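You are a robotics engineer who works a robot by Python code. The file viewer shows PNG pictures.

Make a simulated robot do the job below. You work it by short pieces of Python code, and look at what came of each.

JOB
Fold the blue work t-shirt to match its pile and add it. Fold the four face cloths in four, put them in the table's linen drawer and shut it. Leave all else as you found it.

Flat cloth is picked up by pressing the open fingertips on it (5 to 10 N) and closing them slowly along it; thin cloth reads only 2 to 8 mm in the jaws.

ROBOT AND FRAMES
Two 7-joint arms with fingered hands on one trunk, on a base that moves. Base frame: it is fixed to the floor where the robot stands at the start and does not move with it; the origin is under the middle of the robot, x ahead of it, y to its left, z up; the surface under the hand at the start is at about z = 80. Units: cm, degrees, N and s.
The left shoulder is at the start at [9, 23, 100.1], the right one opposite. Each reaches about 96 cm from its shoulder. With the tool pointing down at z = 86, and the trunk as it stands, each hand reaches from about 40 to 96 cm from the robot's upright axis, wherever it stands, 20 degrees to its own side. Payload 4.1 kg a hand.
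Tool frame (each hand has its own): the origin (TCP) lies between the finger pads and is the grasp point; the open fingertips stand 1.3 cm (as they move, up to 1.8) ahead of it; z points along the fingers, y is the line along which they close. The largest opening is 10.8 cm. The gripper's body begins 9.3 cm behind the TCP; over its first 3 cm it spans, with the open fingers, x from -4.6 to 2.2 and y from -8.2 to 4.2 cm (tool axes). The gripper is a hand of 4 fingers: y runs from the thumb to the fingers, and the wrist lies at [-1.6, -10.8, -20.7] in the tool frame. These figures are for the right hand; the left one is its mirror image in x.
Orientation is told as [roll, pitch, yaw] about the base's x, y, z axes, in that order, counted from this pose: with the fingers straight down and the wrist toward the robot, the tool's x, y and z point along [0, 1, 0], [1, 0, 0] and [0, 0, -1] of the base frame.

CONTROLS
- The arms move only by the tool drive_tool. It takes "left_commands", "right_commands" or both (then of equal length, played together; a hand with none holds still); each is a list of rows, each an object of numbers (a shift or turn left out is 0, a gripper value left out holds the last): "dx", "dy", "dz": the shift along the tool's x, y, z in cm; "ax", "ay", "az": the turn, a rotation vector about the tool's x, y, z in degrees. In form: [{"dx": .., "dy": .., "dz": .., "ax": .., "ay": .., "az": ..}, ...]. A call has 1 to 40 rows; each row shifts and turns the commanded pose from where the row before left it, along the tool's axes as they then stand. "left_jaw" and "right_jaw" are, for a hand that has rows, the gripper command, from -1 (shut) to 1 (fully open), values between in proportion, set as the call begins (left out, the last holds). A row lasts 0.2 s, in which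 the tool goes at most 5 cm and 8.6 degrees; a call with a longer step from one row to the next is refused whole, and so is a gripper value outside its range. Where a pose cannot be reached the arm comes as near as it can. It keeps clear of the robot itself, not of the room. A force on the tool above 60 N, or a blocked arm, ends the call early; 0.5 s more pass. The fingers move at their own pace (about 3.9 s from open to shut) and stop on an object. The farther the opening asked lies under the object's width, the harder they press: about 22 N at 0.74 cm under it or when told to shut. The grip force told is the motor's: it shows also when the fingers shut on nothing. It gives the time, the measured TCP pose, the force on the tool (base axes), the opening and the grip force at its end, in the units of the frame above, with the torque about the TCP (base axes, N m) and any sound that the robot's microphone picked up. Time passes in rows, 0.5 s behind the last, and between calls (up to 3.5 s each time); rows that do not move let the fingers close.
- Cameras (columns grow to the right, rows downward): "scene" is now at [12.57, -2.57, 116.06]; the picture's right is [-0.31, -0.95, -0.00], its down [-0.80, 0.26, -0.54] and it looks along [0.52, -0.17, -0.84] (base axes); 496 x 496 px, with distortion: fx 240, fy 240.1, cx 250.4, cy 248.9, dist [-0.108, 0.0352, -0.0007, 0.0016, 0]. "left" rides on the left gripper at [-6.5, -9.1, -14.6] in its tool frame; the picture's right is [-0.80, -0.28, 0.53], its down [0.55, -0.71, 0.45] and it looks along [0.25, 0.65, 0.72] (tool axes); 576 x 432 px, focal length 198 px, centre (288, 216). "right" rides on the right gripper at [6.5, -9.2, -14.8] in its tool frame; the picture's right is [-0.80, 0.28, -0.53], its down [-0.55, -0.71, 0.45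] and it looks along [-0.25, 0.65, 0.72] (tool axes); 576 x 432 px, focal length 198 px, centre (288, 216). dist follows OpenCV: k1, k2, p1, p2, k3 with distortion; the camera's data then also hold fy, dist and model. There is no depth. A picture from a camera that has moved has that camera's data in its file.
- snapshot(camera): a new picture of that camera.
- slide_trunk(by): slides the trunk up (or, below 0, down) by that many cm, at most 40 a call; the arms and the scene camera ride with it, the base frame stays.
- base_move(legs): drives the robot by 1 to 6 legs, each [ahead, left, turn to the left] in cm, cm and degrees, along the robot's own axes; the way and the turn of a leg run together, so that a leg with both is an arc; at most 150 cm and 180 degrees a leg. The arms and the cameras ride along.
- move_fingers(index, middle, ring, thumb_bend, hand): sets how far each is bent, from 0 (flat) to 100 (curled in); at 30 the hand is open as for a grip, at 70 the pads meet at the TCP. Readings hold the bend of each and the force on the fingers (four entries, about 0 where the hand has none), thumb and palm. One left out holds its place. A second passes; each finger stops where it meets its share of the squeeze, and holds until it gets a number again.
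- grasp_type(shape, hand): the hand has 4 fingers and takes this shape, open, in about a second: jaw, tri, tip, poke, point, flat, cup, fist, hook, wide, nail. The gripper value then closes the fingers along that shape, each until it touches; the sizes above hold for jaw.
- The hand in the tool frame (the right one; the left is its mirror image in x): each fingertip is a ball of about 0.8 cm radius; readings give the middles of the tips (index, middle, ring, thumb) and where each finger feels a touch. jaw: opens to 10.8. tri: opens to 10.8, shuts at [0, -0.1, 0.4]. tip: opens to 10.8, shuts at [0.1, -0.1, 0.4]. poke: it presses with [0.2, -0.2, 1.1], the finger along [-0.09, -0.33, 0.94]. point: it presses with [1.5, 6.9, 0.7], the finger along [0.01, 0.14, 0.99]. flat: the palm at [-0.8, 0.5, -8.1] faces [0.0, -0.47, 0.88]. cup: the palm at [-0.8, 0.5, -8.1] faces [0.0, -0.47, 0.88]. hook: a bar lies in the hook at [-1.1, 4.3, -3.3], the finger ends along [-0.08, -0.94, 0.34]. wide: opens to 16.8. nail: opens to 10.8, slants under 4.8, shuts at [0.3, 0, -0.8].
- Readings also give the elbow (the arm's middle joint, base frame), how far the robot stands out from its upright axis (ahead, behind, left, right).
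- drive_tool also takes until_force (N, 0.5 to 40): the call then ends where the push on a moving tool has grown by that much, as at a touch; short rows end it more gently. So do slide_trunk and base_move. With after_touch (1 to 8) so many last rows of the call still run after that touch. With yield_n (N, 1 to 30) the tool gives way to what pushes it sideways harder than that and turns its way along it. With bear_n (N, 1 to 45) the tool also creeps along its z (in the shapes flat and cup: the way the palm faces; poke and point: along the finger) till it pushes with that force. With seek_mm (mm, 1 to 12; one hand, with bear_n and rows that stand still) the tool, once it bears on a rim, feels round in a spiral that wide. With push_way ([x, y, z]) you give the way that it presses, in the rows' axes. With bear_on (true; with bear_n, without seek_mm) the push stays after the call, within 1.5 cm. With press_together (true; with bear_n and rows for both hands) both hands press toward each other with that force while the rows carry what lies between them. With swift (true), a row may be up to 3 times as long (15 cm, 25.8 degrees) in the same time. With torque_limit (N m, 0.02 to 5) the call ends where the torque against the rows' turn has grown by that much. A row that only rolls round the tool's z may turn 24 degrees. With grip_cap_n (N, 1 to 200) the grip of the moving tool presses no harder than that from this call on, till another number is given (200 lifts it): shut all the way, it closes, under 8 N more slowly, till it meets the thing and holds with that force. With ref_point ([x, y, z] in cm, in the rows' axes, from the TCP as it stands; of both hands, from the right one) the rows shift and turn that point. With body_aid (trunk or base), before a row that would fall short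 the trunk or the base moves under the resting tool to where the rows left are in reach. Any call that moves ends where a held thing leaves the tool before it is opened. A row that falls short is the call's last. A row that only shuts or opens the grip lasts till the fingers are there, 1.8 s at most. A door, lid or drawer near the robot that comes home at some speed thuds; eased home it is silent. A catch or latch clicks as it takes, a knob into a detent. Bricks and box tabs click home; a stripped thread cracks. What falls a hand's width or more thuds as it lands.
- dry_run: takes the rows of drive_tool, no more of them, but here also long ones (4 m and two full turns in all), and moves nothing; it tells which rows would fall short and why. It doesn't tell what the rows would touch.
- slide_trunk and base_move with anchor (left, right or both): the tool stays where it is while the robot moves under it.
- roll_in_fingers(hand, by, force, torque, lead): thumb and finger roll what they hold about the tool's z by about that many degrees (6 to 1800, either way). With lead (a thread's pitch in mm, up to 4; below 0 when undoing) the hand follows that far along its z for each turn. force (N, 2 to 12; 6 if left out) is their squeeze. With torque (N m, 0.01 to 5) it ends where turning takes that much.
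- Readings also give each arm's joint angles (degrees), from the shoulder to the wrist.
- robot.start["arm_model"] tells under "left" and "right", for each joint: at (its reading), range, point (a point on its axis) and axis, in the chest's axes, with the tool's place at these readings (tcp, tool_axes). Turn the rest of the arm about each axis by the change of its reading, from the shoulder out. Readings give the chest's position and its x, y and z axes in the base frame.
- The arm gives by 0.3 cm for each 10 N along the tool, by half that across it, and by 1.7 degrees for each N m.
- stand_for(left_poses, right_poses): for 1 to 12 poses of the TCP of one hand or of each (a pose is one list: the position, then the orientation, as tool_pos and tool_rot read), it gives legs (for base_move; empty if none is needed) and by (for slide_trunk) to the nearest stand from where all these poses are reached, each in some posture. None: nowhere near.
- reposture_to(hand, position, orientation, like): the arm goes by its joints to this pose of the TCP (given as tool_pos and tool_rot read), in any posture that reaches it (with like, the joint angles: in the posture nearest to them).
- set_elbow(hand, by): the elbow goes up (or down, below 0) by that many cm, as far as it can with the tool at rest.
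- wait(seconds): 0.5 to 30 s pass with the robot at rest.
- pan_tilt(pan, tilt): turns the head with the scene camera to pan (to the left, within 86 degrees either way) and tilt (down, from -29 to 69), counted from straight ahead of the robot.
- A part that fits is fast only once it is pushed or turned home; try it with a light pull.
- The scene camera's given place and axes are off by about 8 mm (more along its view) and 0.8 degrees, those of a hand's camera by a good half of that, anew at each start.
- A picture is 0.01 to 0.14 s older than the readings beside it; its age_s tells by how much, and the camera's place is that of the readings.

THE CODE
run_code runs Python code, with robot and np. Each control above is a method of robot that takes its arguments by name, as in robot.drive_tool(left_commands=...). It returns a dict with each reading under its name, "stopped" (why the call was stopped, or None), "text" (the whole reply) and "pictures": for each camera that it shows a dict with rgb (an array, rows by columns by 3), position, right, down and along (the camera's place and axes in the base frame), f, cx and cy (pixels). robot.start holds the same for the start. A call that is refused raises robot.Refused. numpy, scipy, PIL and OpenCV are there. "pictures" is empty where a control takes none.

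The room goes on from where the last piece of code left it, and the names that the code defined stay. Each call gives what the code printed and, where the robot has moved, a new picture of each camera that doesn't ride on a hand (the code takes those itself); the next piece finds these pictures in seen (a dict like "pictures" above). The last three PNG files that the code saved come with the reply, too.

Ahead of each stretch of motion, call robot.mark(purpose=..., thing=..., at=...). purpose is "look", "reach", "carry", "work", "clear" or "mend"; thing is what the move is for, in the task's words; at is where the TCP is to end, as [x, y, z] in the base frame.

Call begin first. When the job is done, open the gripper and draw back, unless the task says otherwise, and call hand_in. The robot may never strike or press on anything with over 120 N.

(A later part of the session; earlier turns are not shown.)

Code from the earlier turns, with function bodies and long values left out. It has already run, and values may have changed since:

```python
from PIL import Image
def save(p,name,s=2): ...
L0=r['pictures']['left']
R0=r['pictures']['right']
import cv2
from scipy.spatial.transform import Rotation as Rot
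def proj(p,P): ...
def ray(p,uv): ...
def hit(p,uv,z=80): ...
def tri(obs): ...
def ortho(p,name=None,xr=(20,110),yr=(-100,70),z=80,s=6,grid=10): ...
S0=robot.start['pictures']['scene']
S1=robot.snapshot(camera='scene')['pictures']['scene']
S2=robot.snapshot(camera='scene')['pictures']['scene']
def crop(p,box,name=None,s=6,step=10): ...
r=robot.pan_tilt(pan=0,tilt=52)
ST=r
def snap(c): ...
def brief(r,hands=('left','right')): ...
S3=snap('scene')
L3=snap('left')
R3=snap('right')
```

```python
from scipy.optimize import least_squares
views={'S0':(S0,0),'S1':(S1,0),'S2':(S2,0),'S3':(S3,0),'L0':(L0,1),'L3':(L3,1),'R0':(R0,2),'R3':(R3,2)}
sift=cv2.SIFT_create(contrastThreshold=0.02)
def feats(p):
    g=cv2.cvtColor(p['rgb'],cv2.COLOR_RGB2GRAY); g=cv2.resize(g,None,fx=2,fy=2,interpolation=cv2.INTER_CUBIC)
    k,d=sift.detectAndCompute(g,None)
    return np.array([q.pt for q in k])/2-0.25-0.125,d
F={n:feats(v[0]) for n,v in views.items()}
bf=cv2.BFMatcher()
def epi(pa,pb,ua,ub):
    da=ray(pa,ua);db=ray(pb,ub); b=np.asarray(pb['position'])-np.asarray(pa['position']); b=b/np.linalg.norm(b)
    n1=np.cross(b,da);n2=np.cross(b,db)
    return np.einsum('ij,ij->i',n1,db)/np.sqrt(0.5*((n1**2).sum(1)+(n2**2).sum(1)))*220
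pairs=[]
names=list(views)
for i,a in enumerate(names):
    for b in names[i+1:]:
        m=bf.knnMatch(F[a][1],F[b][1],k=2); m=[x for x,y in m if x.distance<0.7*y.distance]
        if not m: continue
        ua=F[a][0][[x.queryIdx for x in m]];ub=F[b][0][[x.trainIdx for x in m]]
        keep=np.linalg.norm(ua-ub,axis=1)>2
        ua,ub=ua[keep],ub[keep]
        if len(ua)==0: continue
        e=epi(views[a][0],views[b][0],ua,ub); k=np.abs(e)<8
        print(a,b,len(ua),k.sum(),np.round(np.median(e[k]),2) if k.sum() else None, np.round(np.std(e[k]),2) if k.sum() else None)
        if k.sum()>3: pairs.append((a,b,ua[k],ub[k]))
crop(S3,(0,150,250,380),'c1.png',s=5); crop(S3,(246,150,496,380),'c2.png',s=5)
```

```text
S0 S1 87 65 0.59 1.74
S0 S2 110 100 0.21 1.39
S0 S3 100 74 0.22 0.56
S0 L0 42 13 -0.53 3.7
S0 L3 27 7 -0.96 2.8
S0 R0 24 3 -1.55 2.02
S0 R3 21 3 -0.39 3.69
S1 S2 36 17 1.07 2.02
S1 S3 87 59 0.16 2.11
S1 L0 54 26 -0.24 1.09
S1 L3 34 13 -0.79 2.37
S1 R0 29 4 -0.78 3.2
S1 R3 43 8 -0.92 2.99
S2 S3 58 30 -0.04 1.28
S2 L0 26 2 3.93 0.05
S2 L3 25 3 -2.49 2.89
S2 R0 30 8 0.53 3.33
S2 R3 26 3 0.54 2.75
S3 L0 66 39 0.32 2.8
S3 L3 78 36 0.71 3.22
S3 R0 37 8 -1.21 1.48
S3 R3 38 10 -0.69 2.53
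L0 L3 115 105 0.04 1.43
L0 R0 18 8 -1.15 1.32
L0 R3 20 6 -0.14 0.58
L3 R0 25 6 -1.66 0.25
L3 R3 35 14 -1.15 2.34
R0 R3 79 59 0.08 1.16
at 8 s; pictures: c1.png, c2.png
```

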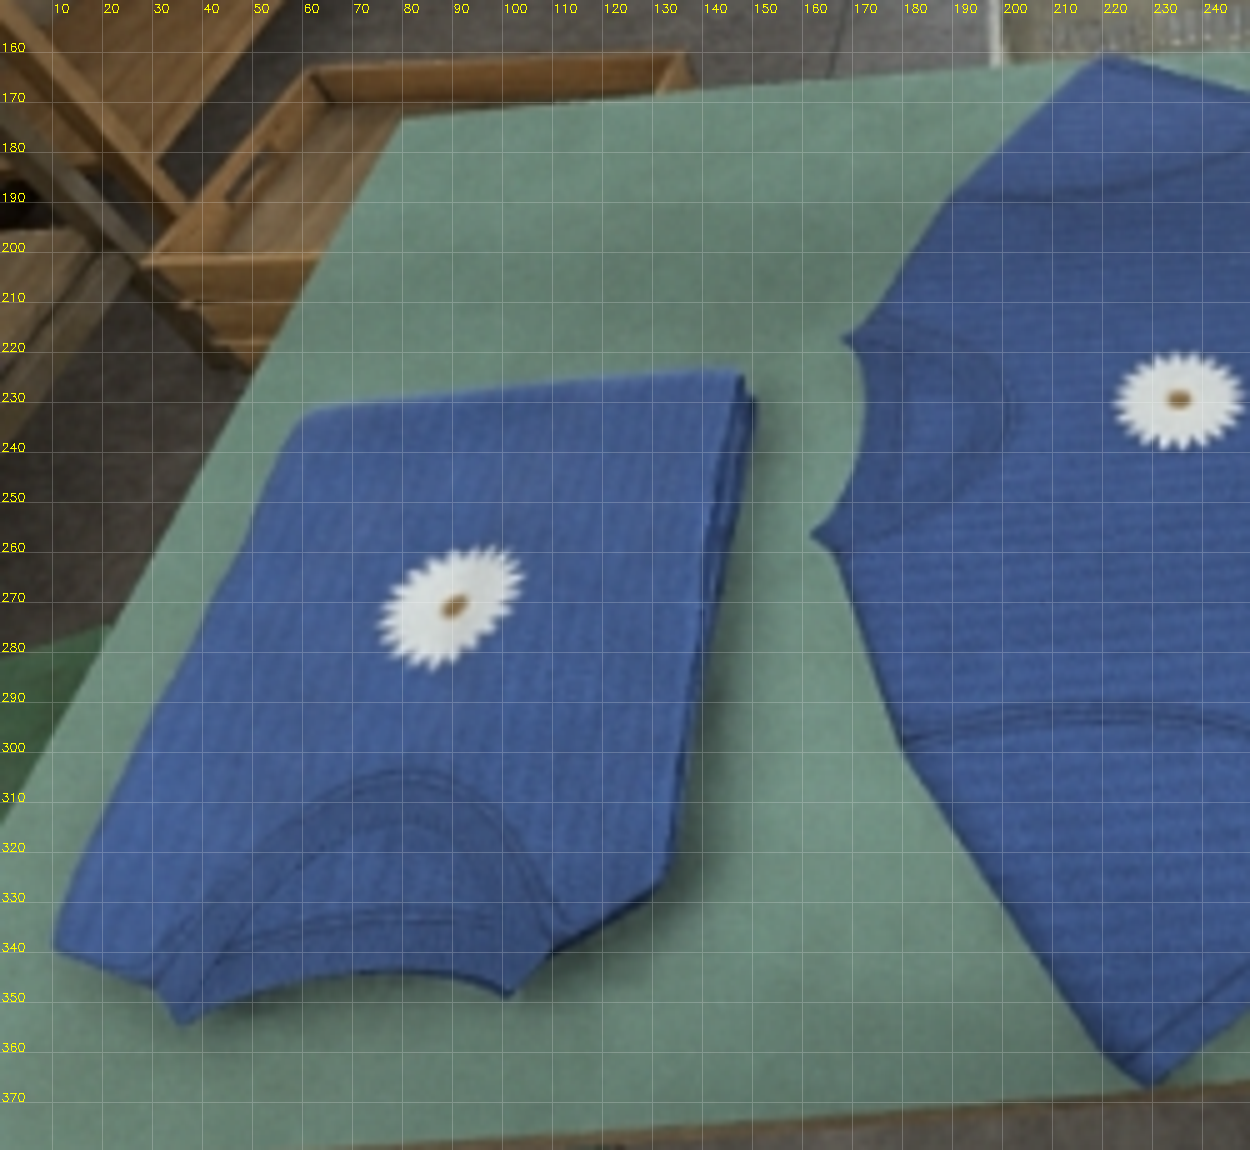

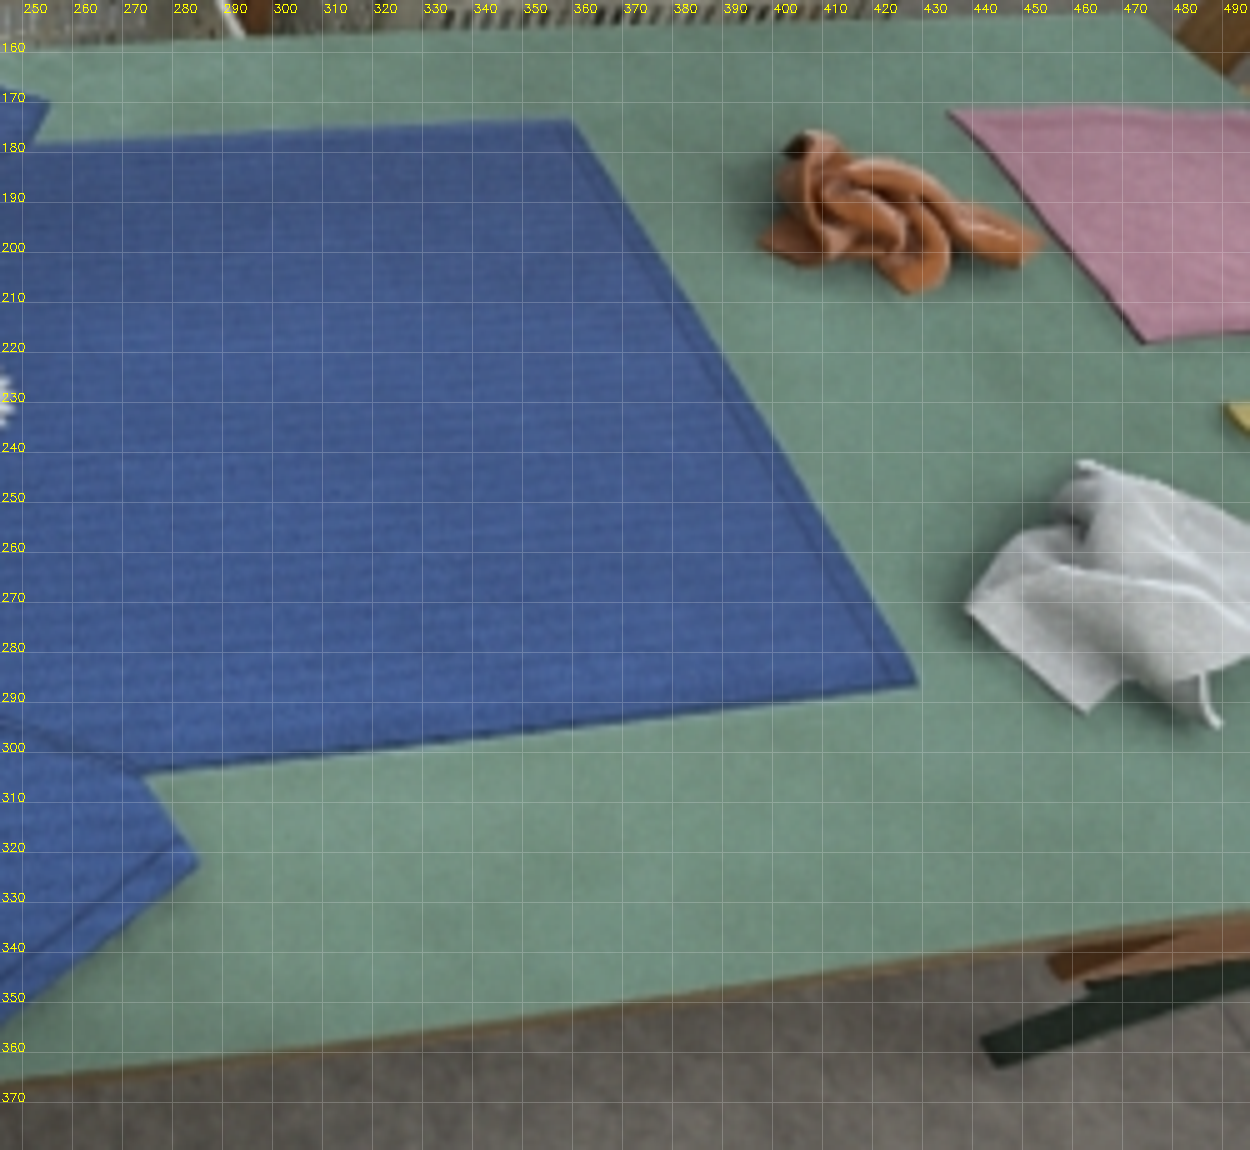

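```python
man={
'hemFar':dict(S0=(584,173),S2=(278,294),S3=(721,348),L0=(794,181),L3=(808,290),R0=(543,263),R3=(498,335)),
'hemNear':dict(S0=(796,352),S2=(515,386),S3=(859,573),R0=(388,576),R3=(356,605)),
'daisy':dict(S0=(312.5,332),S1=(729,437),S2=(25,554),S3=(471.5,460),R3=(33,224)),
'colFar':dict(S0=(128,347),S1=(580,359),S3=(336,435),L0=(385,645),L3=(489,652)),
'colNear':dict(S0=(124,439),S1=(535,424),S3=(324,513.5),L0=(390,811),L3=(515,776)),
'slFarLow':dict(S0=(339,205),S1=(818,341),S3=(513,340),L3=(588,434),R0=(300,60),R3=(297,183)),
'slNearLow':dict(S0=(489,506),S1=(795,711),S2=(294,650),S3=(572,645)),
'pitNear':dict(S0=(450,473),S1=(777,650),S2=(243,639),S3=(550,610)),
'yNL':dict(S2=(676,311),R0=(687,817),R3=(578,779)),
'yNR':dict(S2=(717,261),R0=(861,849),R3=(728,809)),
'tabNR':dict(S2=(742,261),R3=(745,850)),
'pFL':dict(S0=(738,148),S2=(406,235),S3=(871,345),L3=(1032,123)),
'tabFL':dict(S1=(444,243),S3=(160,347))}
R0M=np.array([[0,1,0],[1,0,0],[0,0,-1.]]).T
def RM(rpy): return Rot.from_euler('xyz',rpy,degrees=True).as_matrix()@R0M
def tipw(r,h,i): return np.array(r[h+'_tool_pos'])+RM(r[h+'_tool_rot'])@np.array(r[h+'_fingertips'][i])
def corr(p,c):
    q=dict(p); M=np.array([p['right'],p['down'],p['along']]).T
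    q['position']=np.asarray(p['position'])+M@c[3:]
    M2=M@Rot.from_rotvec(np.radians(c[:3])).as_matrix()
    q['right'],q['down'],q['along']=M2.T
    return q
known=[('S0',tipw(robot.start,'left',3),(440,194)),('S2',tipw(robot.start,'left',3),(104,372)),('S2',tipw(robot.start,'right',3),(587,222)),('S3',tipw(ST,'left',3),(625,259)),('L0',tipw(robot.start,'left',3),(612,663)),('R0',tipw(robot.start,'right',3),(530,680))]
keys=list(man)
def res(x):
    V={n:corr(p,x[6*c:6*c+6]) for n,(p,c) in views.items()}; z0=x[18]; out=[]
    for i,k in enumerate(keys):
        P=np.array([x[19+2*i],x[20+2*i],z0+(0 if k.startswith('tab') else 0.3)])
        for n,uv in man[k].items(): out+=list((proj(V[n],P)-(np.array(uv)/2-0.5))/0.6)
    for n,P,uv in known: out+=list((proj(V[n],P)-(np.array(uv)/2-0.5))/1.5)
    for a,b,ua,ub in pairs: out+=list(epi(V[a],V[b],ua,ub)/1.0)
    for c,(sr,sp) in enumerate([(0.6,0.6),(0.35,0.35),(0.35,0.35)]):
        out+=list(x[6*c:6*c+3]/sr)+list(x[6*c+3:6*c+6]/sp)
    return np.array(out)
x0=np.r_[np.zeros(18),80,np.concatenate([hit(views[list(man[k])[0]][0],np.array(list(man[k].values())[0])/2)[0,:2] for k in keys])]
sol=least_squares(res,x0,loss='soft_l1'); sol=least_squares(res,sol.x,loss='cauchy'); x=sol.x
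print(np.round(x[:18].reshape(3,6),2),x[18])
for i,k in enumerate(keys): print(k,np.round(x[19+2*i:21+2*i],2))
rr=res(x); nman=sum(len(v) for v in man.values())*2
print(np.round(rr[:nman]*0.6,1)); print(np.round(rr[nman:nman+12]*1.5,1))
cov=np.linalg.inv(sol.jac.T@sol.jac); print(np.round(np.sqrt(np.diag(cov))[:19],2))
```

```text
[[-0.16 -0.05 -0.23  0.11  0.48  0.96]
 [-0.51  0.06 -0.43 -0.17 -0.38 -1.26]
 [ 0.13  0.1  -0.35  0.53 -0.14 -0.08]] 80.03234404221188
hemFar [ 91.48 -41.99]
hemNear [ 42.65 -47.13]
daisy [62.23  4.33]
colFar [67.46 26.09]
colNear [52.21 24.53]
slFarLow [92.81 -2.02]
slNearLow [33.67 -8.31]
pitNear [37.94 -6.  ]
yNL [ 36.22 -80.09]
yNR [  39.51 -105.86]
tabNR [  36.13 -109.75]
pFL [ 94.28 -74.61]
tabFL [93.27 69.17]
[-0.5 -0.3 -1.3  0.2 -0.3  0.  -0.2  0.   0.9  0.6  0.9  0.5  0.6  0.6
 -0.2  0.1 -0.2  0.2  0.2  0.  -0.1 -0.1  0.3  0.8  0.1  0.2  0.1 -0.2
  0.2  0.3  0.2 -0.3 -0.  -0.2 -0.2  0.2  0.3  0.1  0.4  0.  -0.3  0.
 -0.1 -0.1 -0.4  0.1  0.5 -0.7  0.2 -0.3  0.3  0.3 -0.   0.   0.5  0.
  0.2 -0.  -0.3  0.3  0.1 -0.9  0.  -0.3 -0.2 -0.1  0.2 -0.5 -0.1 -0.1
  0.1  0.2  0.   0.   0.3 -0.  -0.2  0.1 -0.5 -0.9 -0.   0.4 -0.   0.3
  0.1 -0.2 -0.1  0.3  0.7 -0.3 -0.4 -0.3  0.1  0.4 -0.1  0.2  0.1  0.
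  0.2  0.   0.2  0.1  0.3 -0.1 -0.3  0.1  0.2 -0.2 -0.1  0.2]
[-0.1 -0.8  0.6  0.2  0.3  1.4 -0.  -0.3 -0.9 -6.4 -0.6 -8.5]
[0.08 0.09 0.09 0.06 0.11 0.11 0.12 0.11 0.12 0.13 0.19 0.18 0.1  0.13
 0.14 0.13 0.16 0.17 0.18]
at 8 s; pictures: none, as the robot has not moved
```

```python
CAL={'scene':x[0:6].copy(),'left':x[6:12].copy(),'right':x[12:18].copy()}
def cam(c): return corr(snap(c),CAL[c])
V={n:corr(p,x[6*c:6*c+6]) for n,(p,c) in views.items()}
e=hit(V['S3'],[(70,378.5),(150,373),(246,365.5),(350,352.3),(440,338.5)],80); print(e)
th=np.degrees(np.arctan(-np.polyfit(np.r_[e[:,1],-109.75],np.r_[e[:,0],36.13],1)[0])); print(th)
TH=round(th,1); c_,s_=np.cos(np.radians(TH)),np.sin(np.radians(TH))
RT=np.array([[c_,-s_,0],[s_,c_,0],[0,0,1]])
def B(P): return np.asarray(P,float)@RT.T
def T(P): return np.asarray(P,float)@RT
def tcam(p):
    q=dict(p)
    for k in ['position','right','down','along']: q[k]=T(p[k])
    return q
def tc(c): return tcam(cam(c))
VT={n:tcam(p) for n,p in V.items()}
ortho(VT['S3'],'o3.png',xr=(15,105),yr=(-60,70),s=9,z=80.3,grid=5)
print('pile daisy',tri([(VT['S1'],(191.3,193.4)),(VT['S3'],(90,270.3)),(VT['L3'],(202,440))][:2]))
print('pile far right',tri([(VT['S1'],(266,174)),(VT['S3'],(147.7,224)),(VT['L3'],(229,352)),(VT['L0'],(166,356)),(VT['S0'],(32,183.5))]))
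print('pile collar right',tri([(VT['S1'],(162.5,268.5)),(VT['S3'],(101,348))]))
print('pile shoulder right',tri([(VT['S1'],(207.5,257.5)),(VT['S3'],(132,325))]))
```

```text
[[ 20.43  37.74  80.  ]
 [ 22.28  20.67  80.  ]
 [ 24.28   0.63  80.  ]
 [ 26.75 -21.94  80.  ]
 [ 29.12 -43.94  80.  ]]
6.078128966957388
pile daisy (array([49.85, 36.79, 82.75]), [array([ 0., -0.]), array([-0., -0.])])
pile far right (array([64.89, 23.63, 83.04]), [array([0.9, 0.7]), array([-0.2, -0.3]), array([-0.4, -0.1]), array([0.3, 0.3]), array([-0.9,  0.2])])
pile collar right (array([30.14, 29.83, 80.5 ]), [array([ 0.1, -0. ]), array([-0.1,  0.1])])
pile shoulder right (array([33.18, 21.12, 85.2 ]), [array([-1.2, -0.3]), array([ 1. , -0.3])])
at 8 s; pictures: o3.png
```

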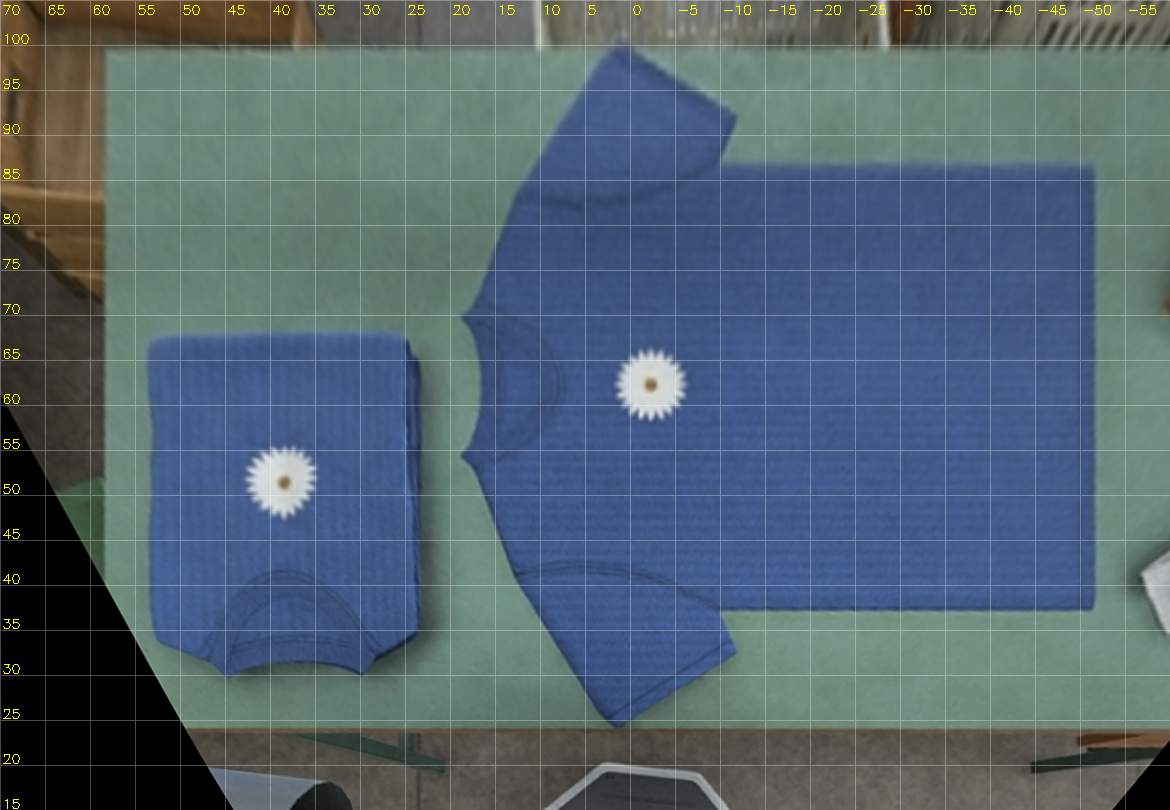

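```python
from scipy.interpolate import PchipInterpolator
def RMt(rpy): return RT@RM(rpy)
def pose(h,r=None):
    r=r or ST
    M=RT.T@RM(r[h+'_tool_rot'])@R0M.T
    return np.r_[T(r[h+'_tool_pos']),Rot.from_matrix(M).as_euler('xyz',degrees=True)]
def torows(P):
    rows=[]
    for a,b in zip(P[:-1],P[1:]):
        Ra,Rb=RM(a[3:]),RM(b[3:]); d=Ra.T@(b[:3]-a[:3]); w=np.degrees(Rot.from_matrix(Ra.T@Rb).as_rotvec())
        rows.append(dict(zip(['dx','dy','dz','ax','ay','az'],[round(float(v),4) for v in np.r_[d,w]])))
    return rows
def full(w):
    w=list(w); return np.array(w+[0]*(6-len(w)),float)
def plan(W,v=18,wv=32,n=None,start=None,ease=0.25):
    hs=list(W); A={}
    for h in hs:
        a=np.array([(start or {}).get(h,pose(h))]+[full(w) for w in W[h]])
        a[0,5]+=360*np.round((a[1,5]-a[0,5])/360); A[h]=a
    m=len(A[hs[0]]); dt=np.zeros(m-1)
    for h in hs:
        a=A[h]; d=np.linalg.norm(np.diff(a[:,:3],axis=0),axis=1)/v
        w=np.array([np.degrees(Rot.from_matrix(RM(a[i,3:]).T@RM(a[i+1,3:])).magnitude()) for i in range(m-1)])/wv
        dt=np.maximum(dt,np.maximum(d,w))
    dt=np.maximum(dt,1e-3); t=np.r_[0,np.cumsum(dt)]
    N=n or max(2,int(np.ceil(t[-1]/0.2+1)))
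    while True:
        k=np.arange(N)+0.5; e=max(1.0,min(3.0,N*ease)); vel=np.minimum(1,np.minimum(k/e,(N-k)/e)); s=np.r_[0,np.cumsum(vel)]; s=s/s[-1]*t[-1]
        P={h:PchipInterpolator(t,A[h],axis=0)(s) for h in hs}; rows={h:torows(P[h]) for h in hs}
        ok=all(np.linalg.norm([r['dx'],r['dy'],r['dz']])<4.9 and np.linalg.norm([r['ax'],r['ay'],r['az']])<8.4 for h in hs for r in rows[h])
        if ok: return rows,P
        N+=1
def jaw(w): return float(np.clip(-1+2*w/10.8,-1,1))
def tb(r=None,hands=('left','right')):
    r=r or ST
    print('t',r['time_s'],'stopped:',r['stopped'],'base',r['robot x, y, heading'],'chest',r['chest position'][2])
    for h in hands:
        print(' ',h,np.round(pose(h,r),1).tolist(),'F',np.round(T(r[h+'_contact_force']),1).tolist(),'open',r[h+'_opening'],'grip',r[h+'_grasp_force'],'ff',r[h+'_finger forces'],'q',[round(q) for q in r[h+'_joint angles']],'elb',np.round(T(r[h+'_elbow'])).tolist())
    base=('time_s','left_','right_','trunk travel','robot x','stands out','chest ','head pan')
    for l in r['text'].split('\n'):
        if l.strip() and not l.startswith(base): print('  !',l)
def drive(rows,jl=None,jr=None,hold=0,**kw):
    global ST
    rows={h:list(rows[h])+[{'dx':0}]*hold for h in rows}
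    n=len(next(iter(rows.values())))
    for i in range(0,n,40):
        a={h+'_commands':rows[h][i:i+40] for h in rows}
        if jl is not None and 'left' in rows: a['left_jaw']=jaw(jl)
        if jr is not None and 'right' in rows: a['right_jaw']=jaw(jr)
        ST=robot.drive_tool(**a,**kw)
        if ST['stopped']: break
    return ST
def go(L=None,R=None,v=18,wv=32,n=None,jl=None,jr=None,hold=0,q=False,**kw):
    W={}
    if L is not None: W['left']=L
    if R is not None: W['right']=R
    rows,P=plan(W,v,wv,n); r=drive(rows,jl,jr,hold,**kw)
    if not q or r['stopped']: tb(r,tuple(W))
    return r
def dry(L=None,R=None,full_=False):
    a={}
    for h,W in (('left',L),('right',R)):
        if W is not None: a[h+'_commands']=torows([pose(h)]+[full(w) for w in W])
    r=robot.dry_run(**a); print(r['text']); return r
def mark(p,t,at): robot.mark(purpose=p,thing=t,at=[round(float(v),1) for v in B(np.array(at[:3],float))])
def two(path,vl,vr): return [[p[0],vl,p[1],0,p[2],0] for p in path],[[p[0],vr,p[1],0,p[2],0] for p in path]
tb()
path=[(48.5,86,0),(48.5,82,0),(56,95,0),(70,107,0),(62,102,-10),(52,91,-25),(47,82,-35),(44,88,-30),(71.5,88,0),(71.5,82,0),(50,107,0),(58,102,10),(68,91,20),(70,82,25)]
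r=dry(*two(path,12,-48.6)); print({k:v for k,v in r.items() if k!='text'})
```

```text
t 7.8 stopped: None base [-0.25, 0.15, -0.1] chest 115.18
  left [57.0, -17.1, 115.7, 0.1, 0.2, -6.2] F [2.1, 0.1, -1.9] open 10.76 grip 0.0 ff [0.0, 0.0, 0.1, 0.0, 0.0, 0.0] q [112, 30, -70, 83, -102, 91, -103] elb [46.0, 19.0, 134.0]
  right [38.2, -55.7, 118.0, 0.1, 0.1, -6.3] F [1.3, 0.6, 0.1] open 10.79 grip 0.1 ff [0.0, 0.0, 0.0, 0.0, 0.1, 0.0] q [31, 143, -45, 108, -34, 41, 161] elb [-6.0, -49.0, 143.0]
left hand would fall short: row 8, 9 (row 8: the arm would meet the robot's body; short by 1.8 cm and 1.0 degrees; another posture of the arm reaches the last pose; with body_aid the robot looks for a place from which the rows are in reach)
right hand would fall short: row 4, 7, 8, 9, 10, 11, 13, 14 (row 4: joint 1, 2, 7 at its end (1 is at the shoulder); short by 2.1 cm and 0.0 degrees; another posture of the arm reaches the last pose; with body_aid the robot looks for a place from which the rows are in reach)
left fingertips at the last pose, as now bent (base frame): [[73.7, 19.1, 79.1], [73.6, 21.0, 79.1], [73.6, 22.8, 79.4], [62.6, 19.5, 84.4]]
right fingertips at the last pose, as now bent (base frame): [[79.9, -39.3, 79.2], [80.2, -41.2, 79.2], [80.6, -43.0, 79.6], [69.2, -42.1, 84.6]]
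{'stopped': None, 'left hand would fall short': "row 8, 9 (row 8: the arm would meet the robot's body; short by 1.8 cm and 1.0 degrees; another posture of the arm reaches the last pose; with body_aid the robot looks for a place from which the rows are in reach)", 'right hand would fall short': 'row 4, 7, 8, 9, 10, 11, 13, 14 (row 4: joint 1, 2, 7 at its end (1 is at the shoulder); short by 2.1 cm and 0.0 degrees; another posture of the arm reaches the last pose; with body_aid the robot looks for a place from which the rows are in reach)', 'left fingertips at the last pose, as now bent (base frame)': [[73.7, 19.1, 79.1], [73.6, 21.0, 79.1], [73.6, 22.8, 79.4], [62.6, 19.5, 84.4]], 'right fingertips at the last pose, as now bent (base frame)': [[79.9, -39.3, 79.2], [80.2, -41.2, 79.2], [80.6, -43.0, 79.6], [69.2, -42.1, 84.6]], 'pictures': {}}
at 8 s; pictures: scene
```

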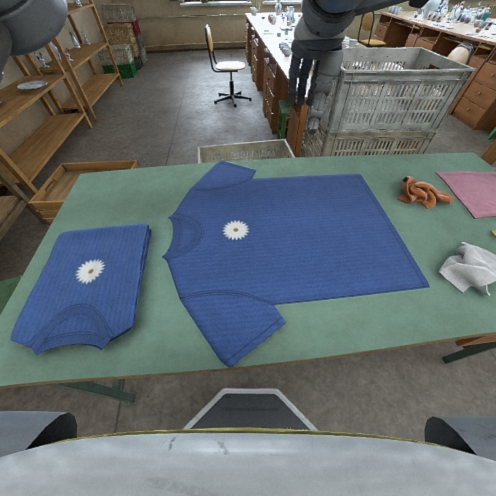

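```python
AM=robot.start['arm_model']
def rotm(a,t):
    K=np.array([[0,-a[2],a[1]],[a[2],0,-a[0]],[-a[1],a[0],0]]); return np.eye(3)+np.sin(t)*K+(1-np.cos(t))*K@K
MOD={}
for h in ('left','right'):
    m=AM[h]; ax=np.array(m['axis']); ax/=np.linalg.norm(ax,axis=1,keepdims=True)
    U,_,Vt=np.linalg.svd(np.array(m['tool_axes']).T)
    MOD[h]=dict(q0=np.array(m['at']),ax=ax,pt=np.array(m['point']),tcp=np.array(m['tcp']),R=U@Vt,lo=np.array(m['range'])[:,0],hi=np.array(m['range'])[:,1])
def fk(h,q):
    m=MOD[h]; R=np.eye(3); t=np.zeros(3); axs=[];pts=[]
    for i in range(7):
        axs.append(R@m['ax'][i]); pts.append(R@m['pt'][i]+t)
        Ri=rotm(m['ax'][i],np.radians(q[i]-m['q0'][i])); t=t+R@(m['pt'][i]-Ri@m['pt'][i]); R=R@Ri
    return R@m['tcp']+t,R@m['R'],np.array(axs),np.array(pts)
def chestT(r=None,dz=0,du=0,dv=0,dyaw=0):
    r=r or ST
    C=RT.T@np.array(r['chest axes']).T
    return T(r['chest position'])+[du,dv,dz], Rot.from_euler('z',dyaw,degrees=True).as_matrix()@C
def ik(h,w,q,ch=None,it=40,cen=0.3):
    ch=ch or chestT(); w=full(w); m=MOD[h]
    pt=ch[1].T@(w[:3]-ch[0]); Rt=ch[1].T@RM(w[3:]); q=np.array(q,float)
    for k in range(it):
        p,R,a,pts=fk(h,q)
        e=np.r_[(pt-p)/30,Rot.from_matrix(Rt@R.T).as_rotvec()]
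        J=np.vstack([np.cross(a,p-pts).T/30,a.T])
        Ji=J.T@np.linalg.inv(J@J.T+1e-4*np.eye(6))
        g=np.exp(-(q-m['lo'])/15)-np.exp(-(m['hi']-q)/15)
        dq=Ji@e+(cen if k<it-4 else 0)*(np.eye(7)-Ji@J)@g
        dq*=min(1,0.35/np.abs(dq).max()) if np.abs(dq).max()>0 else 1
        q=np.clip(q+np.degrees(dq),m['lo'],m['hi'])
    p,R,a,pts=fk(h,q); err=np.linalg.norm(pt-p)+np.degrees(Rot.from_matrix(Rt@R.T).magnitude())*0.3
    return q,err,np.min(np.minimum(q-m['lo'],m['hi']-q)),ch[0]+ch[1]@pts[3]
def sols(h,w,ch=None,n=40):
    rng=np.random.default_rng(0); out=[]; m=MOD[h]
    for i in range(n):
        q,err,mg,el=ik(h,w,rng.uniform(m['lo'],m['hi']),ch,it=70)
        if err<0.3 and all(np.abs(q-o[0]).max()>35 for o in out): out.append((q,mg,el))
    return sorted(out,key=lambda o:-o[1])
def follow(h,W,q,ch=None,pr=False):
    W=[full(w) for w in W]; worst=999; me=0; els=[]
    for i,w in enumerate(W):
        if i>0:
            k=int(max(np.abs(w[:3]-W[i-1][:3]).max()/6,np.abs(w[3:]-W[i-1][3:]).max()/12))+1
            for f in np.arange(1,k)/k:
                q,err,mg,el=ik(h,W[i-1]*(1-f)+w*f,q,ch,it=8); worst=min(worst,mg); me=max(me,err)
        q,err,mg,el=ik(h,w,q,ch,it=12); worst=min(worst,mg); me=max(me,err)
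        if pr: print('   ',w.tolist(),np.round(q).astype(int).tolist(),round(err,1),np.round(el).tolist())
    return round(worst),round(me,1)
for h in ('left','right'):
    p,R,a,pts=fk(h,ST[h+'_joint angles']); ch=chestT(); print(ch[0]+ch[1]@p,pose(h))
    p,R,a,pts=fk(h,np.zeros(7)); print(np.round(p,1),np.round(a,2),np.round(pts,1))
PL,PR=two(path,12,-48.6)
for h,W in (('left',PL),('right',PR)):
    for q,mg,el in sols(h,W[0]):
        print(h,np.round(q).astype(int),round(mg),np.round(el),follow(h,W,q))
```

```text
[ 56.73534567 -16.85815265 115.95367439] [ 5.69884793e+01 -1.70724932e+01  1.15710000e+02  1.00000000e-01
  2.00000000e-01 -6.20000000e+00]
[  3.2  28.8 -94.4] [[ 0.   -0.96 -0.29]
 [ 1.   -0.    0.  ]
 [-0.    0.    1.  ]
 [-0.   -1.    0.  ]
 [-0.    0.    1.  ]
 [-0.   -1.    0.  ]
 [-0.    0.    1.  ]] [[  6.7  16.8   0. ]
 [  6.7  24.1   0. ]
 [  6.7  24.1 -11.5]
 [ 10.   24.  -38.3]
 [  6.8  24.  -48.8]
 [  6.9  30.5 -71.3]
 [  6.9  30.5 -76.8]]
[ 37.87267122 -55.54383864 118.26804085] [ 3.81518142e+01 -5.57498257e+01  1.17970000e+02  1.00000000e-01
  1.00000000e-01 -6.30000000e+00]
[  3.2 -28.8 -94.2] [[-0.   -0.95  0.3 ]
 [-1.    0.   -0.  ]
 [ 0.   -0.   -1.  ]
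 [-0.   -1.    0.  ]
 [ 0.   -0.   -1.  ]
 [ 0.   -1.    0.  ]
 [ 0.   -0.   -1.  ]] [[  6.7 -16.4   0.1]
 [  6.7 -23.7   0.1]
 [  6.7 -23.7 -11.4]
 [ 10.  -23.8 -38.2]
 [  6.8 -23.8 -48.8]
 [  6.9 -30.4 -71.2]
 [  6.9 -30.4 -76.7]]
left [  74   62  -79  135 -136   85  -80] 9 [ 43.  45. 117.] (0, np.float64(2.4))
left [  12  -10  -17  137  -24 -114   10] 1 [19. 14. 79.] (0, np.float64(6.3))
right [  99    3  124  110  -52  -84 -107] 23 [ 45. -20. 119.] (0, np.float64(0.9))
right [  28   93  -42  108 -107   40 -152] 20 [  9. -63. 118.] (0, np.float64(7.1))
right [ 61  98 -95 127  33 -31  73] 17 [ 10. -62. 123.] (15, np.float64(0.0))
right [  3  67  -8 127  48 -69  34] 17 [  6. -60. 100.] (14, np.float64(0.0))
right [ 94  -3 132 127 140  91  58] 15 [ 44. -18. 114.] (0, np.float64(8.0))
right [  13   28   33  111 -142  101  163] 9 [ 14. -45.  84.] (0, np.float64(4.4))
right [ -58  138   20  102 -103    5 -129] 8 [ 19. -54. 134.] (0, np.float64(41.8))
right [-62 133  15 112 -11 -11 133] 4 [ 16. -57. 132.] (0, np.float64(36.7))
at 8 s; pictures: none, as the robot has not moved
```

```python
import time
t0=time.time()
p1=[(48.5,86,0),(48.5,82,0),(56,95,0),(70,107,0),(62,102,-5),(52,91,-15),(47,82,-25),(44,88,-20)]
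p2=[(71.5,88,0),(71.5,82,0),(50,107,0),(58,102,5),(68,91,12),(70,82,20)]
def cht(u,v,z,yaw=0): return np.array([u,v,z],float),Rot.from_euler('z',yaw,degrees=True).as_matrix()
for (u,z) in [(0,115),(-5,115),(0,125),(0,105),(-5,105)]:
    ch=cht(u,-18.3,z)
    W1=two(p1,12,-48.6)[1]; W2=two(p1[-1:]+p2,12,-48.6)[1]
    for q,mg,el in sols('right',W1[0],ch,n=20):
        a=follow('right',W1,q,ch)
        if a[1]<3: print(u,z,np.round(q).astype(int),round(mg),np.round(el),a,follow('right',W1+W2,q,ch))
print(time.time()-t0)
```

```text
-5 115 [ 17  53 -24 135  31 -89  52] 9 [ 14. -71.  93.] (0, np.float64(0.8)) (0, np.float64(0.8))
-5 115 [111 -14 135 121 -48 -70 -98] 9 [ 36. -21. 122.] (3, np.float64(0.0)) (3, np.float64(0.0))
-5 115 [ 66  84 -96 136  26 -56  93] 8 [ 20. -76. 119.] (0, np.float64(0.2)) (0, np.float64(0.2))
-5 115 [  17   12   25  126 -163  110  171] 1 [ 17. -50.  81.] (0, np.float64(1.4)) (0, np.float64(19.2))
0 125 [  0  37 -20 132  14 -84  38] 12 [ 10. -64.  94.] (7, np.float64(0.0)) (0, np.float64(2.9))
0 125 [ 52  79 -99 133   5 -56 103] 11 [ 24. -77. 123.] (8, np.float64(0.0)) (0, np.float64(3.8))
0 125 [  98  -16  139  124  -32  -74 -107] 7 [ 42. -22. 124.] (3, np.float64(0.0)) (3, np.float64(0.0))
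0 125 [   1    5   24  126 -163   94  164] 1 [ 11. -47.  87.] (0, np.float64(1.3)) (0, np.float64(13.3))
-5 105 [  49   83  -40  121 -115   72 -127] 23 [ 18. -77. 107.] (1, np.float64(0.0)) (1, np.float64(0.0))
-5 105 [123 -12 132 122 -62 -70 -91] 11 [ 34. -20. 120.] (1, np.float64(0.0)) (1, np.float64(0.0))
3.189864158630371
at 8 s; pictures: none, as the robot has not moved
```

```python
for (u,v,z) in [(-9,-18.3,115),(-9,-18.3,122),(-6,-18.3,128),(-10,-10,118)]:
    ch=cht(u,v,z)
    for h,W1 in zip(('left','right'),two(p1,12,-48.6)):
        for q,mg,el in sols(h,W1[0],ch,n=30):
            a=follow(h,W1,q,ch)
            if a[1]<1 and a[0]>3: print(u,v,z,h,np.round(q).astype(int),round(mg),np.round(el),a)
ch=cht(-9,-18.3,120)
follow('right',two(p1,12,-48.6)[1],[52,79,-99,120,5,-56,103],ch,pr=True)
follow('left',two(p1,12,-48.6)[0],[52,79,-99,120,5,56,103],ch,pr=True)
ch=cht(0,-18.3,120)
follow('right',two(p2,12,-48.6)[1],[52,79,-99,120,5,-56,103],ch,pr=True)
```

```text
-9 -18.3 115 left [ 36  70 -50 129  36 -72  69] 15 [ 15.  39. 106.] (4, np.float64(0.0))
-9 -18.3 115 left [ 62  80 -87 130  33 -57  87] 14 [ 18.  39. 117.] (5, np.float64(0.0))
-9 -18.3 115 left [111 -15 134 113 -50 -66 -91] 8 [ 32. -16. 122.] (7, np.float64(0.0))
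-9 -18.3 115 right [ 35  71 -50 129  36 -71  69] 15 [ 15. -76. 106.] (5, np.float64(0.0))
-9 -18.3 115 right [ 63  80 -87 130  32 -56  87] 14 [ 18. -76. 117.] (5, np.float64(0.0))
-9 -18.3 115 right [110 -15 134 113 -50 -66 -91] 8 [ 32. -21. 122.] (8, np.float64(0.0))
-9 -18.3 122 left [ 15  40 -23 122  22 -84  41] 22 [10. 29. 94.] (12, np.float64(0.0))
-9 -18.3 122 left [ 60  75 -95 124  21 -52  94] 20 [ 19.  38. 121.] (13, np.float64(0.0))
-9 -18.3 122 left [102 -16 135 110 -41 -64 -94] 7 [ 33. -15. 124.] (5, np.float64(0.0))
-9 -18.3 122 right [ 14  40 -22 122  22 -84  40] 22 [ 10. -65.  94.] (12, np.float64(0.0))
-9 -18.3 122 right [ 60  76 -95 123  21 -52  94] 21 [ 19. -75. 121.] (13, np.float64(0.0))
-9 -18.3 122 right [102 -16 135 110 -41 -65 -94] 7 [ 33. -22. 124.] (5, np.float64(0.0))
-6 -18.3 128 left [  6  32 -20 120  14 -79  33] 24 [ 8. 25. 95.] (17, np.float64(0.0))
-6 -18.3 128 left [ 52  73 -96 121  10 -52 100] 23 [ 22.  38. 123.] (18, np.float64(0.0))
-6 -18.3 128 right [  6  32 -20 120  14 -79  33] 24 [  8. -62.  96.] (17, np.float64(0.0))
-6 -18.3 128 right [ 52  73 -96 121  10 -51 100] 23 [ 21. -75. 123.] (18, np.float64(0.0))
-10 -10 118 left [ 27  40 -35 125  22 -92  54] 19 [16. 36. 92.] (7, np.float64(0.0))
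-10 -10 118 left [ 56  65 -79 127  29 -70  88] 17 [ 22.  43. 112.] (7, np.float64(0.0))
-10 -10 118 right [ 19  68 -31 121  39 -66  52] 23 [  8. -68. 104.] (15, np.float64(0.0))
-10 -10 118 right [ 61  86 -93 121  30 -41  83] 23 [ 13. -69. 122.] (16, np.float64(0.0))
-10 -10 118 right [ 14  32  -1 119  27 -92  19] 23 [ 10. -54.  88.] (13, np.float64(0.0))
-10 -10 118 right [ 98  -7 125 105 -47 -73 -92] 16 [ 35. -20. 120.] (16, np.float64(0.0))
    [48.5, -48.6, 86.0, 0.0, 0.0, 0.0] [63, 77, -95, 125, 24, -52, 93] 0.0 [19.0, -75.0, 121.0]
    [48.5, -48.6, 82.0, 0.0, 0.0, 0.0] [57, 74, -94, 121, 19, -51, 95] 0.0 [19.0, -75.0, 118.0]
    [56.0, -48.6, 95.0, 0.0, 0.0, 0.0] [74, 76, -90, 119, 45, -53, 79] 0.0 [21.0, -73.0, 125.0]
    [70.0, -48.6, 107.0, 0.0, 0.0, 0.0] [88, 63, -86, 89, 72, -56, 53] 0.0 [29.0, -66.0, 129.0]
    [62.0, -48.6, 102.0, 0.0, -5.0, 0.0] [79, 74, -86, 111, 51, -53, 73] 0.0 [23.0, -72.0, 127.0]
    [52.0, -48.6, 91.0, 0.0, -15.0, 0.0] [55, 78, -86, 126, 7, -54, 99] 0.0 [17.0, -76.0, 119.0]
    [47.0, -48.6, 82.0, 0.0, -25.0, 0.0] [35, 73, -83, 120, -26, -57, 113] 0.0 [13.0, -76.0, 111.0]
    [44.0, -48.6, 88.0, 0.0, -20.0, 0.0] [38, 81, -82, 133, -14, -60, 106] 0.0 [12.0, -78.0, 116.0]
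    [48.5, 12.0, 86.0, 0.0, 0.0, 0.0] [93, 71, -136, 123, 12, -41, 120] 0.0 [24.0, 34.0, 130.0]
    [48.5, 12.0, 82.0, 0.0, 0.0, 0.0] [76, 72, -119, 120, 12, -45, 111] 0.0 [23.0, 36.0, 124.0]
    [56.0, 12.0, 95.0, 0.0, 0.0, 0.0] [87, 75, -108, 118, 43, -47, 87] 0.0 [23.0, 35.0, 129.0]
    [70.0, 12.0, 107.0, 0.0, 0.0, 0.0] [96, 63, -99, 89, 76, -49, 56] 0.0 [29.0, 29.0, 132.0]
    [62.0, 12.0, 102.0, 0.0, -5.0, 0.0] [87, 74, -97, 111, 51, -49, 77] 0.0 [23.0, 35.0, 130.0]
    [52.0, 12.0, 91.0, 0.0, -15.0, 0.0] [62, 79, -95, 126, 6, -53, 103] 0.0 [18.0, 39.0, 121.0]
    [47.0, 12.0, 82.0, 0.0, -25.0, 0.0] [41, 73, -90, 120, -27, -59, 117] 0.0 [15.0, 40.0, 112.0]
    [44.0, 12.0, 88.0, 0.0, -20.0, 0.0] [44, 81, -89, 134, -14, -61, 109] 0.0 [13.0, 41.0, 117.0]
    [71.5, -48.6, 88.0, 0.0, 0.0, 0.0] [73, 65, -96, 101, 43, -44, 79] 0.0 [35.0, -69.0, 121.0]
    [71.5, -48.6, 82.0, 0.0, 0.0, 0.0] [65, 61, -93, 96, 37, -42, 80] 0.0 [36.0, -69.0, 117.0]
    [50.0, -48.6, 107.0, 0.0, 0.0, 0.0] [81, 97, -82, 144, 58, -64, 80] 4.2 [18.0, -77.0, 132.0]
    [58.0, -48.6, 102.0, 0.0, 5.0, 0.0] [78, 85, -83, 131, 60, -62, 74] 0.0 [26.0, -75.0, 129.0]
    [68.0, -48.6, 91.0, 0.0, 12.0, 0.0] [73, 67, -87, 104, 64, -56, 63] 0.0 [35.0, -70.0, 122.0]
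    [70.0, -48.6, 82.0, 0.0, 20.0, 0.0] [69, 56, -88, 87, 72, -55, 53] 0.0 [39.0, -65.0, 117.0]
at 8 s; pictures: none, as the robot has not moved
```

```python
def base_to(u,v,yaw=0,**kw):
    global ST
    x0,y0,h0=ST['robot x, y, heading']; tg=B([u,v,0])[:2]; dh=yaw+TH-h0
    a=np.radians(h0+dh/2); d=tg-[x0,y0]; k=1 if abs(dh)<1e-3 else np.radians(dh/2)/np.sin(np.radians(dh/2))
    leg=[float(k*(d[0]*np.cos(a)+d[1]*np.sin(a))),float(k*(-d[0]*np.sin(a)+d[1]*np.cos(a))),float(dh)]
    ST=robot.base_move(legs=[leg],**kw); b=ST['robot x, y, heading']; print('leg',np.round(leg,1),'base(table)',np.round(T([b[0],b[1],0])[:2],1),round(b[2]-TH,1),ST['stopped'])
def trunk_to(z,**kw):
    global ST
    ST=robot.slide_trunk(by=float(z-ST['chest position'][2]),**kw)
def head(p,t):
    global ST
    ST=robot.pan_tilt(pan=p,tilt=t)
mark('reach','blue work t-shirt',[48.5,12,100])
base_to(-5,-18.3); trunk_to(126); tb()
QT={}
for h,w in (('left',[48.5,12,98]),('right',[48.5,-48.6,98])):
    q,err,mg,el=ik(h,w,[40,65,-60,130,25,-65,70],cen=0.05); QT[h]=q; print(h,np.round(q),err,mg,el)
    q0=np.array(ST[h+'_joint angles']); ch=chestT()
    for f in np.linspace(0,1,9):
        p,R,a,pts=fk(h,q0*(1-f)+q*f); print('  ',np.round(ch[0]+ch[1]@p),np.round(ch[0]+ch[1]@pts[5]),np.round(ch[0]+ch[1]@pts[3]))
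S=tc('scene'); ortho(S,'o.png',xr=(15,105),yr=(-70,60),s=8,z=80.3,grid=5)
```

```text
leg [ -3.8 -18.7   6.2] base(table) [ -5.1 -18.4] 0.2 None
t 12.0 stopped: None base [-3.07, -18.81, 6.3] chest 126.04
  left [53.9, -28.9, 126.4, 0.1, 0.2, 0.1] F [1.2, -0.8, -0.3] open 10.76 grip 0.1 ff [0.1, 0.0, 0.0, 0.0, 0.1, 0.1] q [112, 30, -70, 83, -103, 91, -103] elb [39.0, 6.0, 145.0]
  right [39.5, -69.5, 128.7, 0.1, 0.1, 0.0] F [-0.3, 0.7, -0.1] open 10.79 grip 0.1 ff [0.0, 0.1, 0.0, 0.0, 0.0, 0.0] q [31, 143, -45, 108, -34, 41, 161] elb [-5.0, -68.0, 154.0]
left [ 36.  78. -56. 138.  34. -70.  77.] 6.720419667258552e-14 6.140805369750353 [ 17.39175767  40.97743709 120.84934237]
   [ 54. -29. 127.] [ 43. -27. 147.] [ 39.   6. 145.]
   [ 48. -33. 125.] [ 44. -21. 144.] [ 41.  12. 140.]
   [ 45. -35. 129.] [ 45. -15. 141.] [ 40.  17. 135.]
   [ 48. -32. 134.] [ 46.  -9. 138.] [ 39.  22. 131.]
   [ 54. -26. 135.] [ 46.  -4. 134.] [ 36.  27. 127.]
   [ 60. -16. 131.] [ 45.   2. 131.] [ 32.  32. 123.]
   [ 63.  -6. 121.] [ 44.   6. 127.] [ 27.  35. 121.]
   [ 59.   3. 108.] [ 41.  10. 123.] [ 22.  39. 121.]
   [49. 12. 98.] [ 38.  14. 119.] [ 17.  41. 121.]
right [ 36.  79. -55. 138.  33. -69.  77.] 2.916664984149921e-14 5.867591221659296 [ 17.419188   -77.57123392 121.11545572]
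   [ 39. -69. 129.] [ 28. -71. 150.] [ -5. -68. 154.]
   [ 45. -66. 127.] [ 31. -71. 145.] [ -2. -71. 151.]
   [ 49. -63. 125.] [ 33. -70. 140.] [  0. -74. 147.]
   [ 53. -61. 123.] [ 35. -68. 136.] [  3. -77. 143.]
   [ 56. -59. 120.] [ 36. -66. 132.] [  6. -78. 139.]
   [ 57. -58. 115.] [ 37. -63. 128.] [  9. -79. 134.]
   [ 56. -55. 110.] [ 38. -59. 124.] [ 12. -80. 130.]
   [ 53. -52. 103.] [ 38. -55. 121.] [ 15. -79. 125.]
   [ 49. -49.  98.] [ 38. -50. 119.] [ 17. -78. 121.]
at 12 s; pictures: scene, o.png
```

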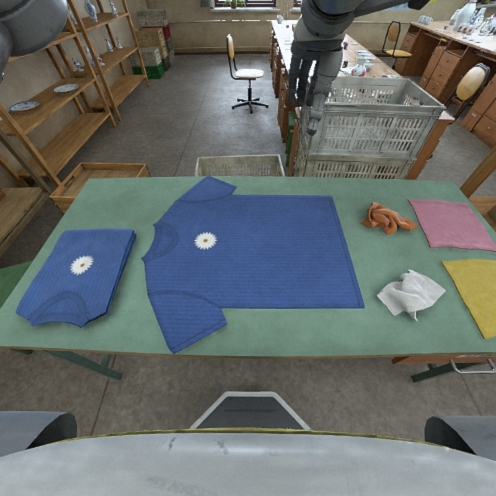

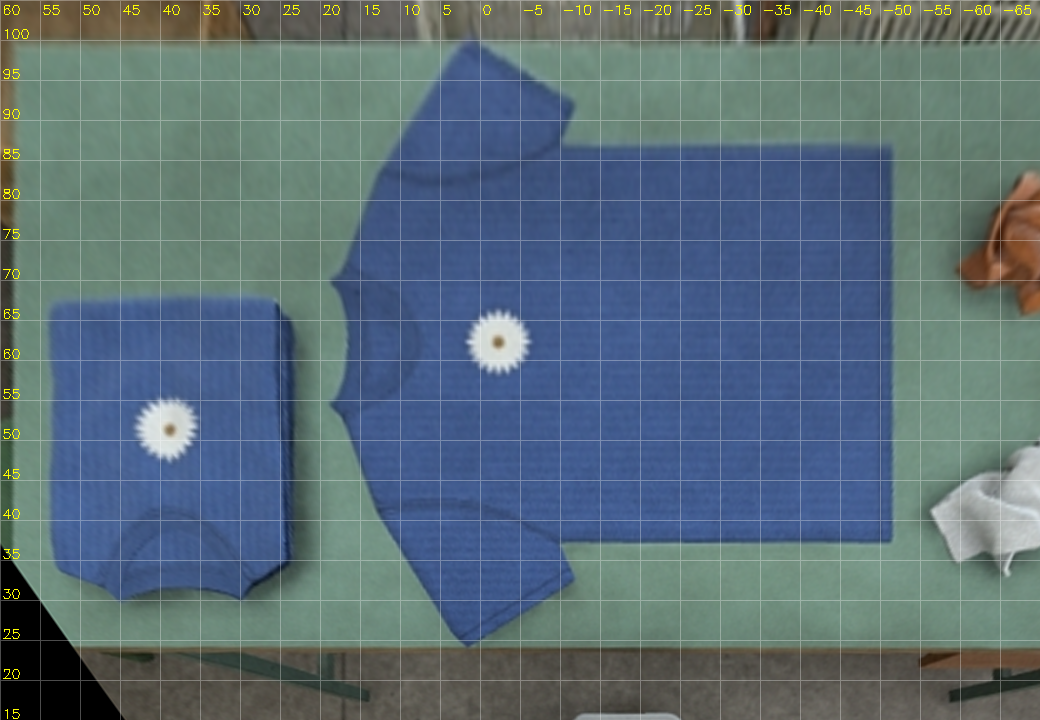

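```python
def repost(h,w,like=None):
    global ST
    w=full(w); rpy=Rot.from_matrix(RT@RM(w[3:])@R0M.T).as_euler('xyz',degrees=True)
    kw={} if like is None else dict(like=[float(a) for a in like])
    ST=robot.reposture_to(hand=h,position=[float(a) for a in B(w[:3])],orientation=[float(a) for a in rpy],**kw)
for h,w in (('left',[48.5,12,94]),('right',[48.5,-48.6,94])):
    q=ik(h,w,[40,65,-60,130,25,-65,70],cen=0.05)[0]
    mark('reach','blue work t-shirt',w); repost(h,w,q)
tb()
dry(*two(p1+p2,12,-48.6))
print(ST['left_fingertips'])
```

```text
t 19.6 stopped: None base [-3.07, -18.81, 6.3] chest 125.98
  left [48.5, 12.0, 94.0, 0.1, -0.1, 0.0] F [1.9, -1.4, -0.2] open 10.78 grip 0.0 ff [0.0, 0.1, 0.0, 0.0, 0.0, 0.1] q [31, 74, -56, 135, 27, -69, 76] elb [17.0, 41.0, 118.0]
  right [48.5, -48.7, 94.0, -0.0, -0.1, -0.1] F [-0.9, -0.4, 1.3] open 10.79 grip 0.1 ff [0.0, 0.0, 0.1, 0.0, 0.1, 0.1] q [31, 75, -55, 135, 27, -68, 77] elb [17.0, -77.0, 118.0]
every row is in reach
left fingertips at the last pose, as now bent (base frame): [[73.9, 19.0, 79.4], [73.8, 20.9, 79.4], [73.8, 22.7, 79.8], [62.5, 19.4, 83.8]]
right fingertips at the last pose, as now bent (base frame): [[80.2, -39.3, 79.5], [80.5, -41.2, 79.5], [80.8, -42.9, 79.8], [69.0, -42.1, 83.9]]
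[[-0.96, 6.04, 0.43], [1.05, 6.22, 0.42], [2.84, 6.17, 0.07], [0.7, -6.07, 0.19]]
at 20 s; pictures: scene
```

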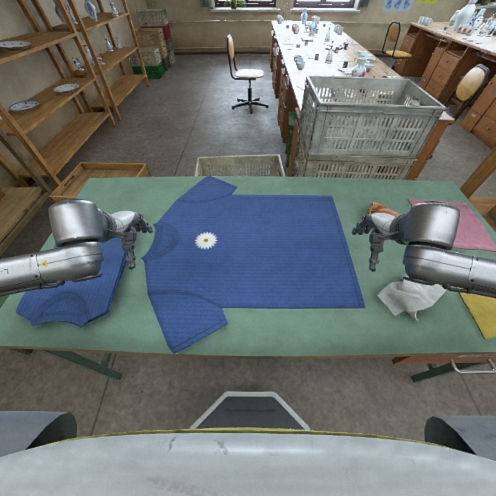

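```python
mark('reach','blue work t-shirt',[48.5,12,82])
go(L=[[48.5,11.8,83.2]],R=[[48.5,-48.6,83.2]],n=9,jl=5,jr=5,hold=2)
print(ST['left_fingertips'],ST['right_fingertips'],ST['left_bend'])
def hc(name='h.png',s=1.5,cams=('left','right')):
    ps=[tc(c) for c in cams]
    im=Image.fromarray(np.hstack([p['rgb'] for p in ps])); im.resize((int(im.width*s),int(im.height*s)),Image.LANCZOS).save(name); return ps
ps=hc()
```

```text
t 21.9 stopped: None base [-3.07, -18.81, 6.3] chest 125.99
  left [48.4, 11.7, 83.1, 0.1, 0.1, -0.1] F [1.0, 1.2, -0.7] open 4.87 grip 0.1 ff [0.0, 0.0, 0.0, 0.0, 0.0, 0.0] q [24, 65, -60, 123, 14, -62, 76] elb [15.0, 38.0, 110.0]
  right [48.4, -48.6, 83.2, 0.1, 0.0, 0.0] F [-1.3, 0.4, 0.3] open 5.02 grip 0.2 ff [0.0, 0.0, 0.0, 0.0, 0.0, 0.1] q [22, 66, -59, 124, 14, -61, 76] elb [15.0, -75.0, 111.0]
  ! left joints allow a turn about the tool's z of: [60.0, -100.0]
  ! right joints allow a turn about the tool's z of: [100.0, -50.0]
[[-0.71, 3.23, 0.47], [0.97, 3.33, 0.4], [2.72, 3.29, -0.04], [0.33, -3.31, 0.21]] [[0.89, 3.15, 0.34], [-0.93, 3.34, 0.36], [-2.76, 3.4, 0.12], [-0.33, -3.38, 0.3]] [52.0, 52.0, 51.0, 52.0]
at 22 s; pictures: scene, h.png
```

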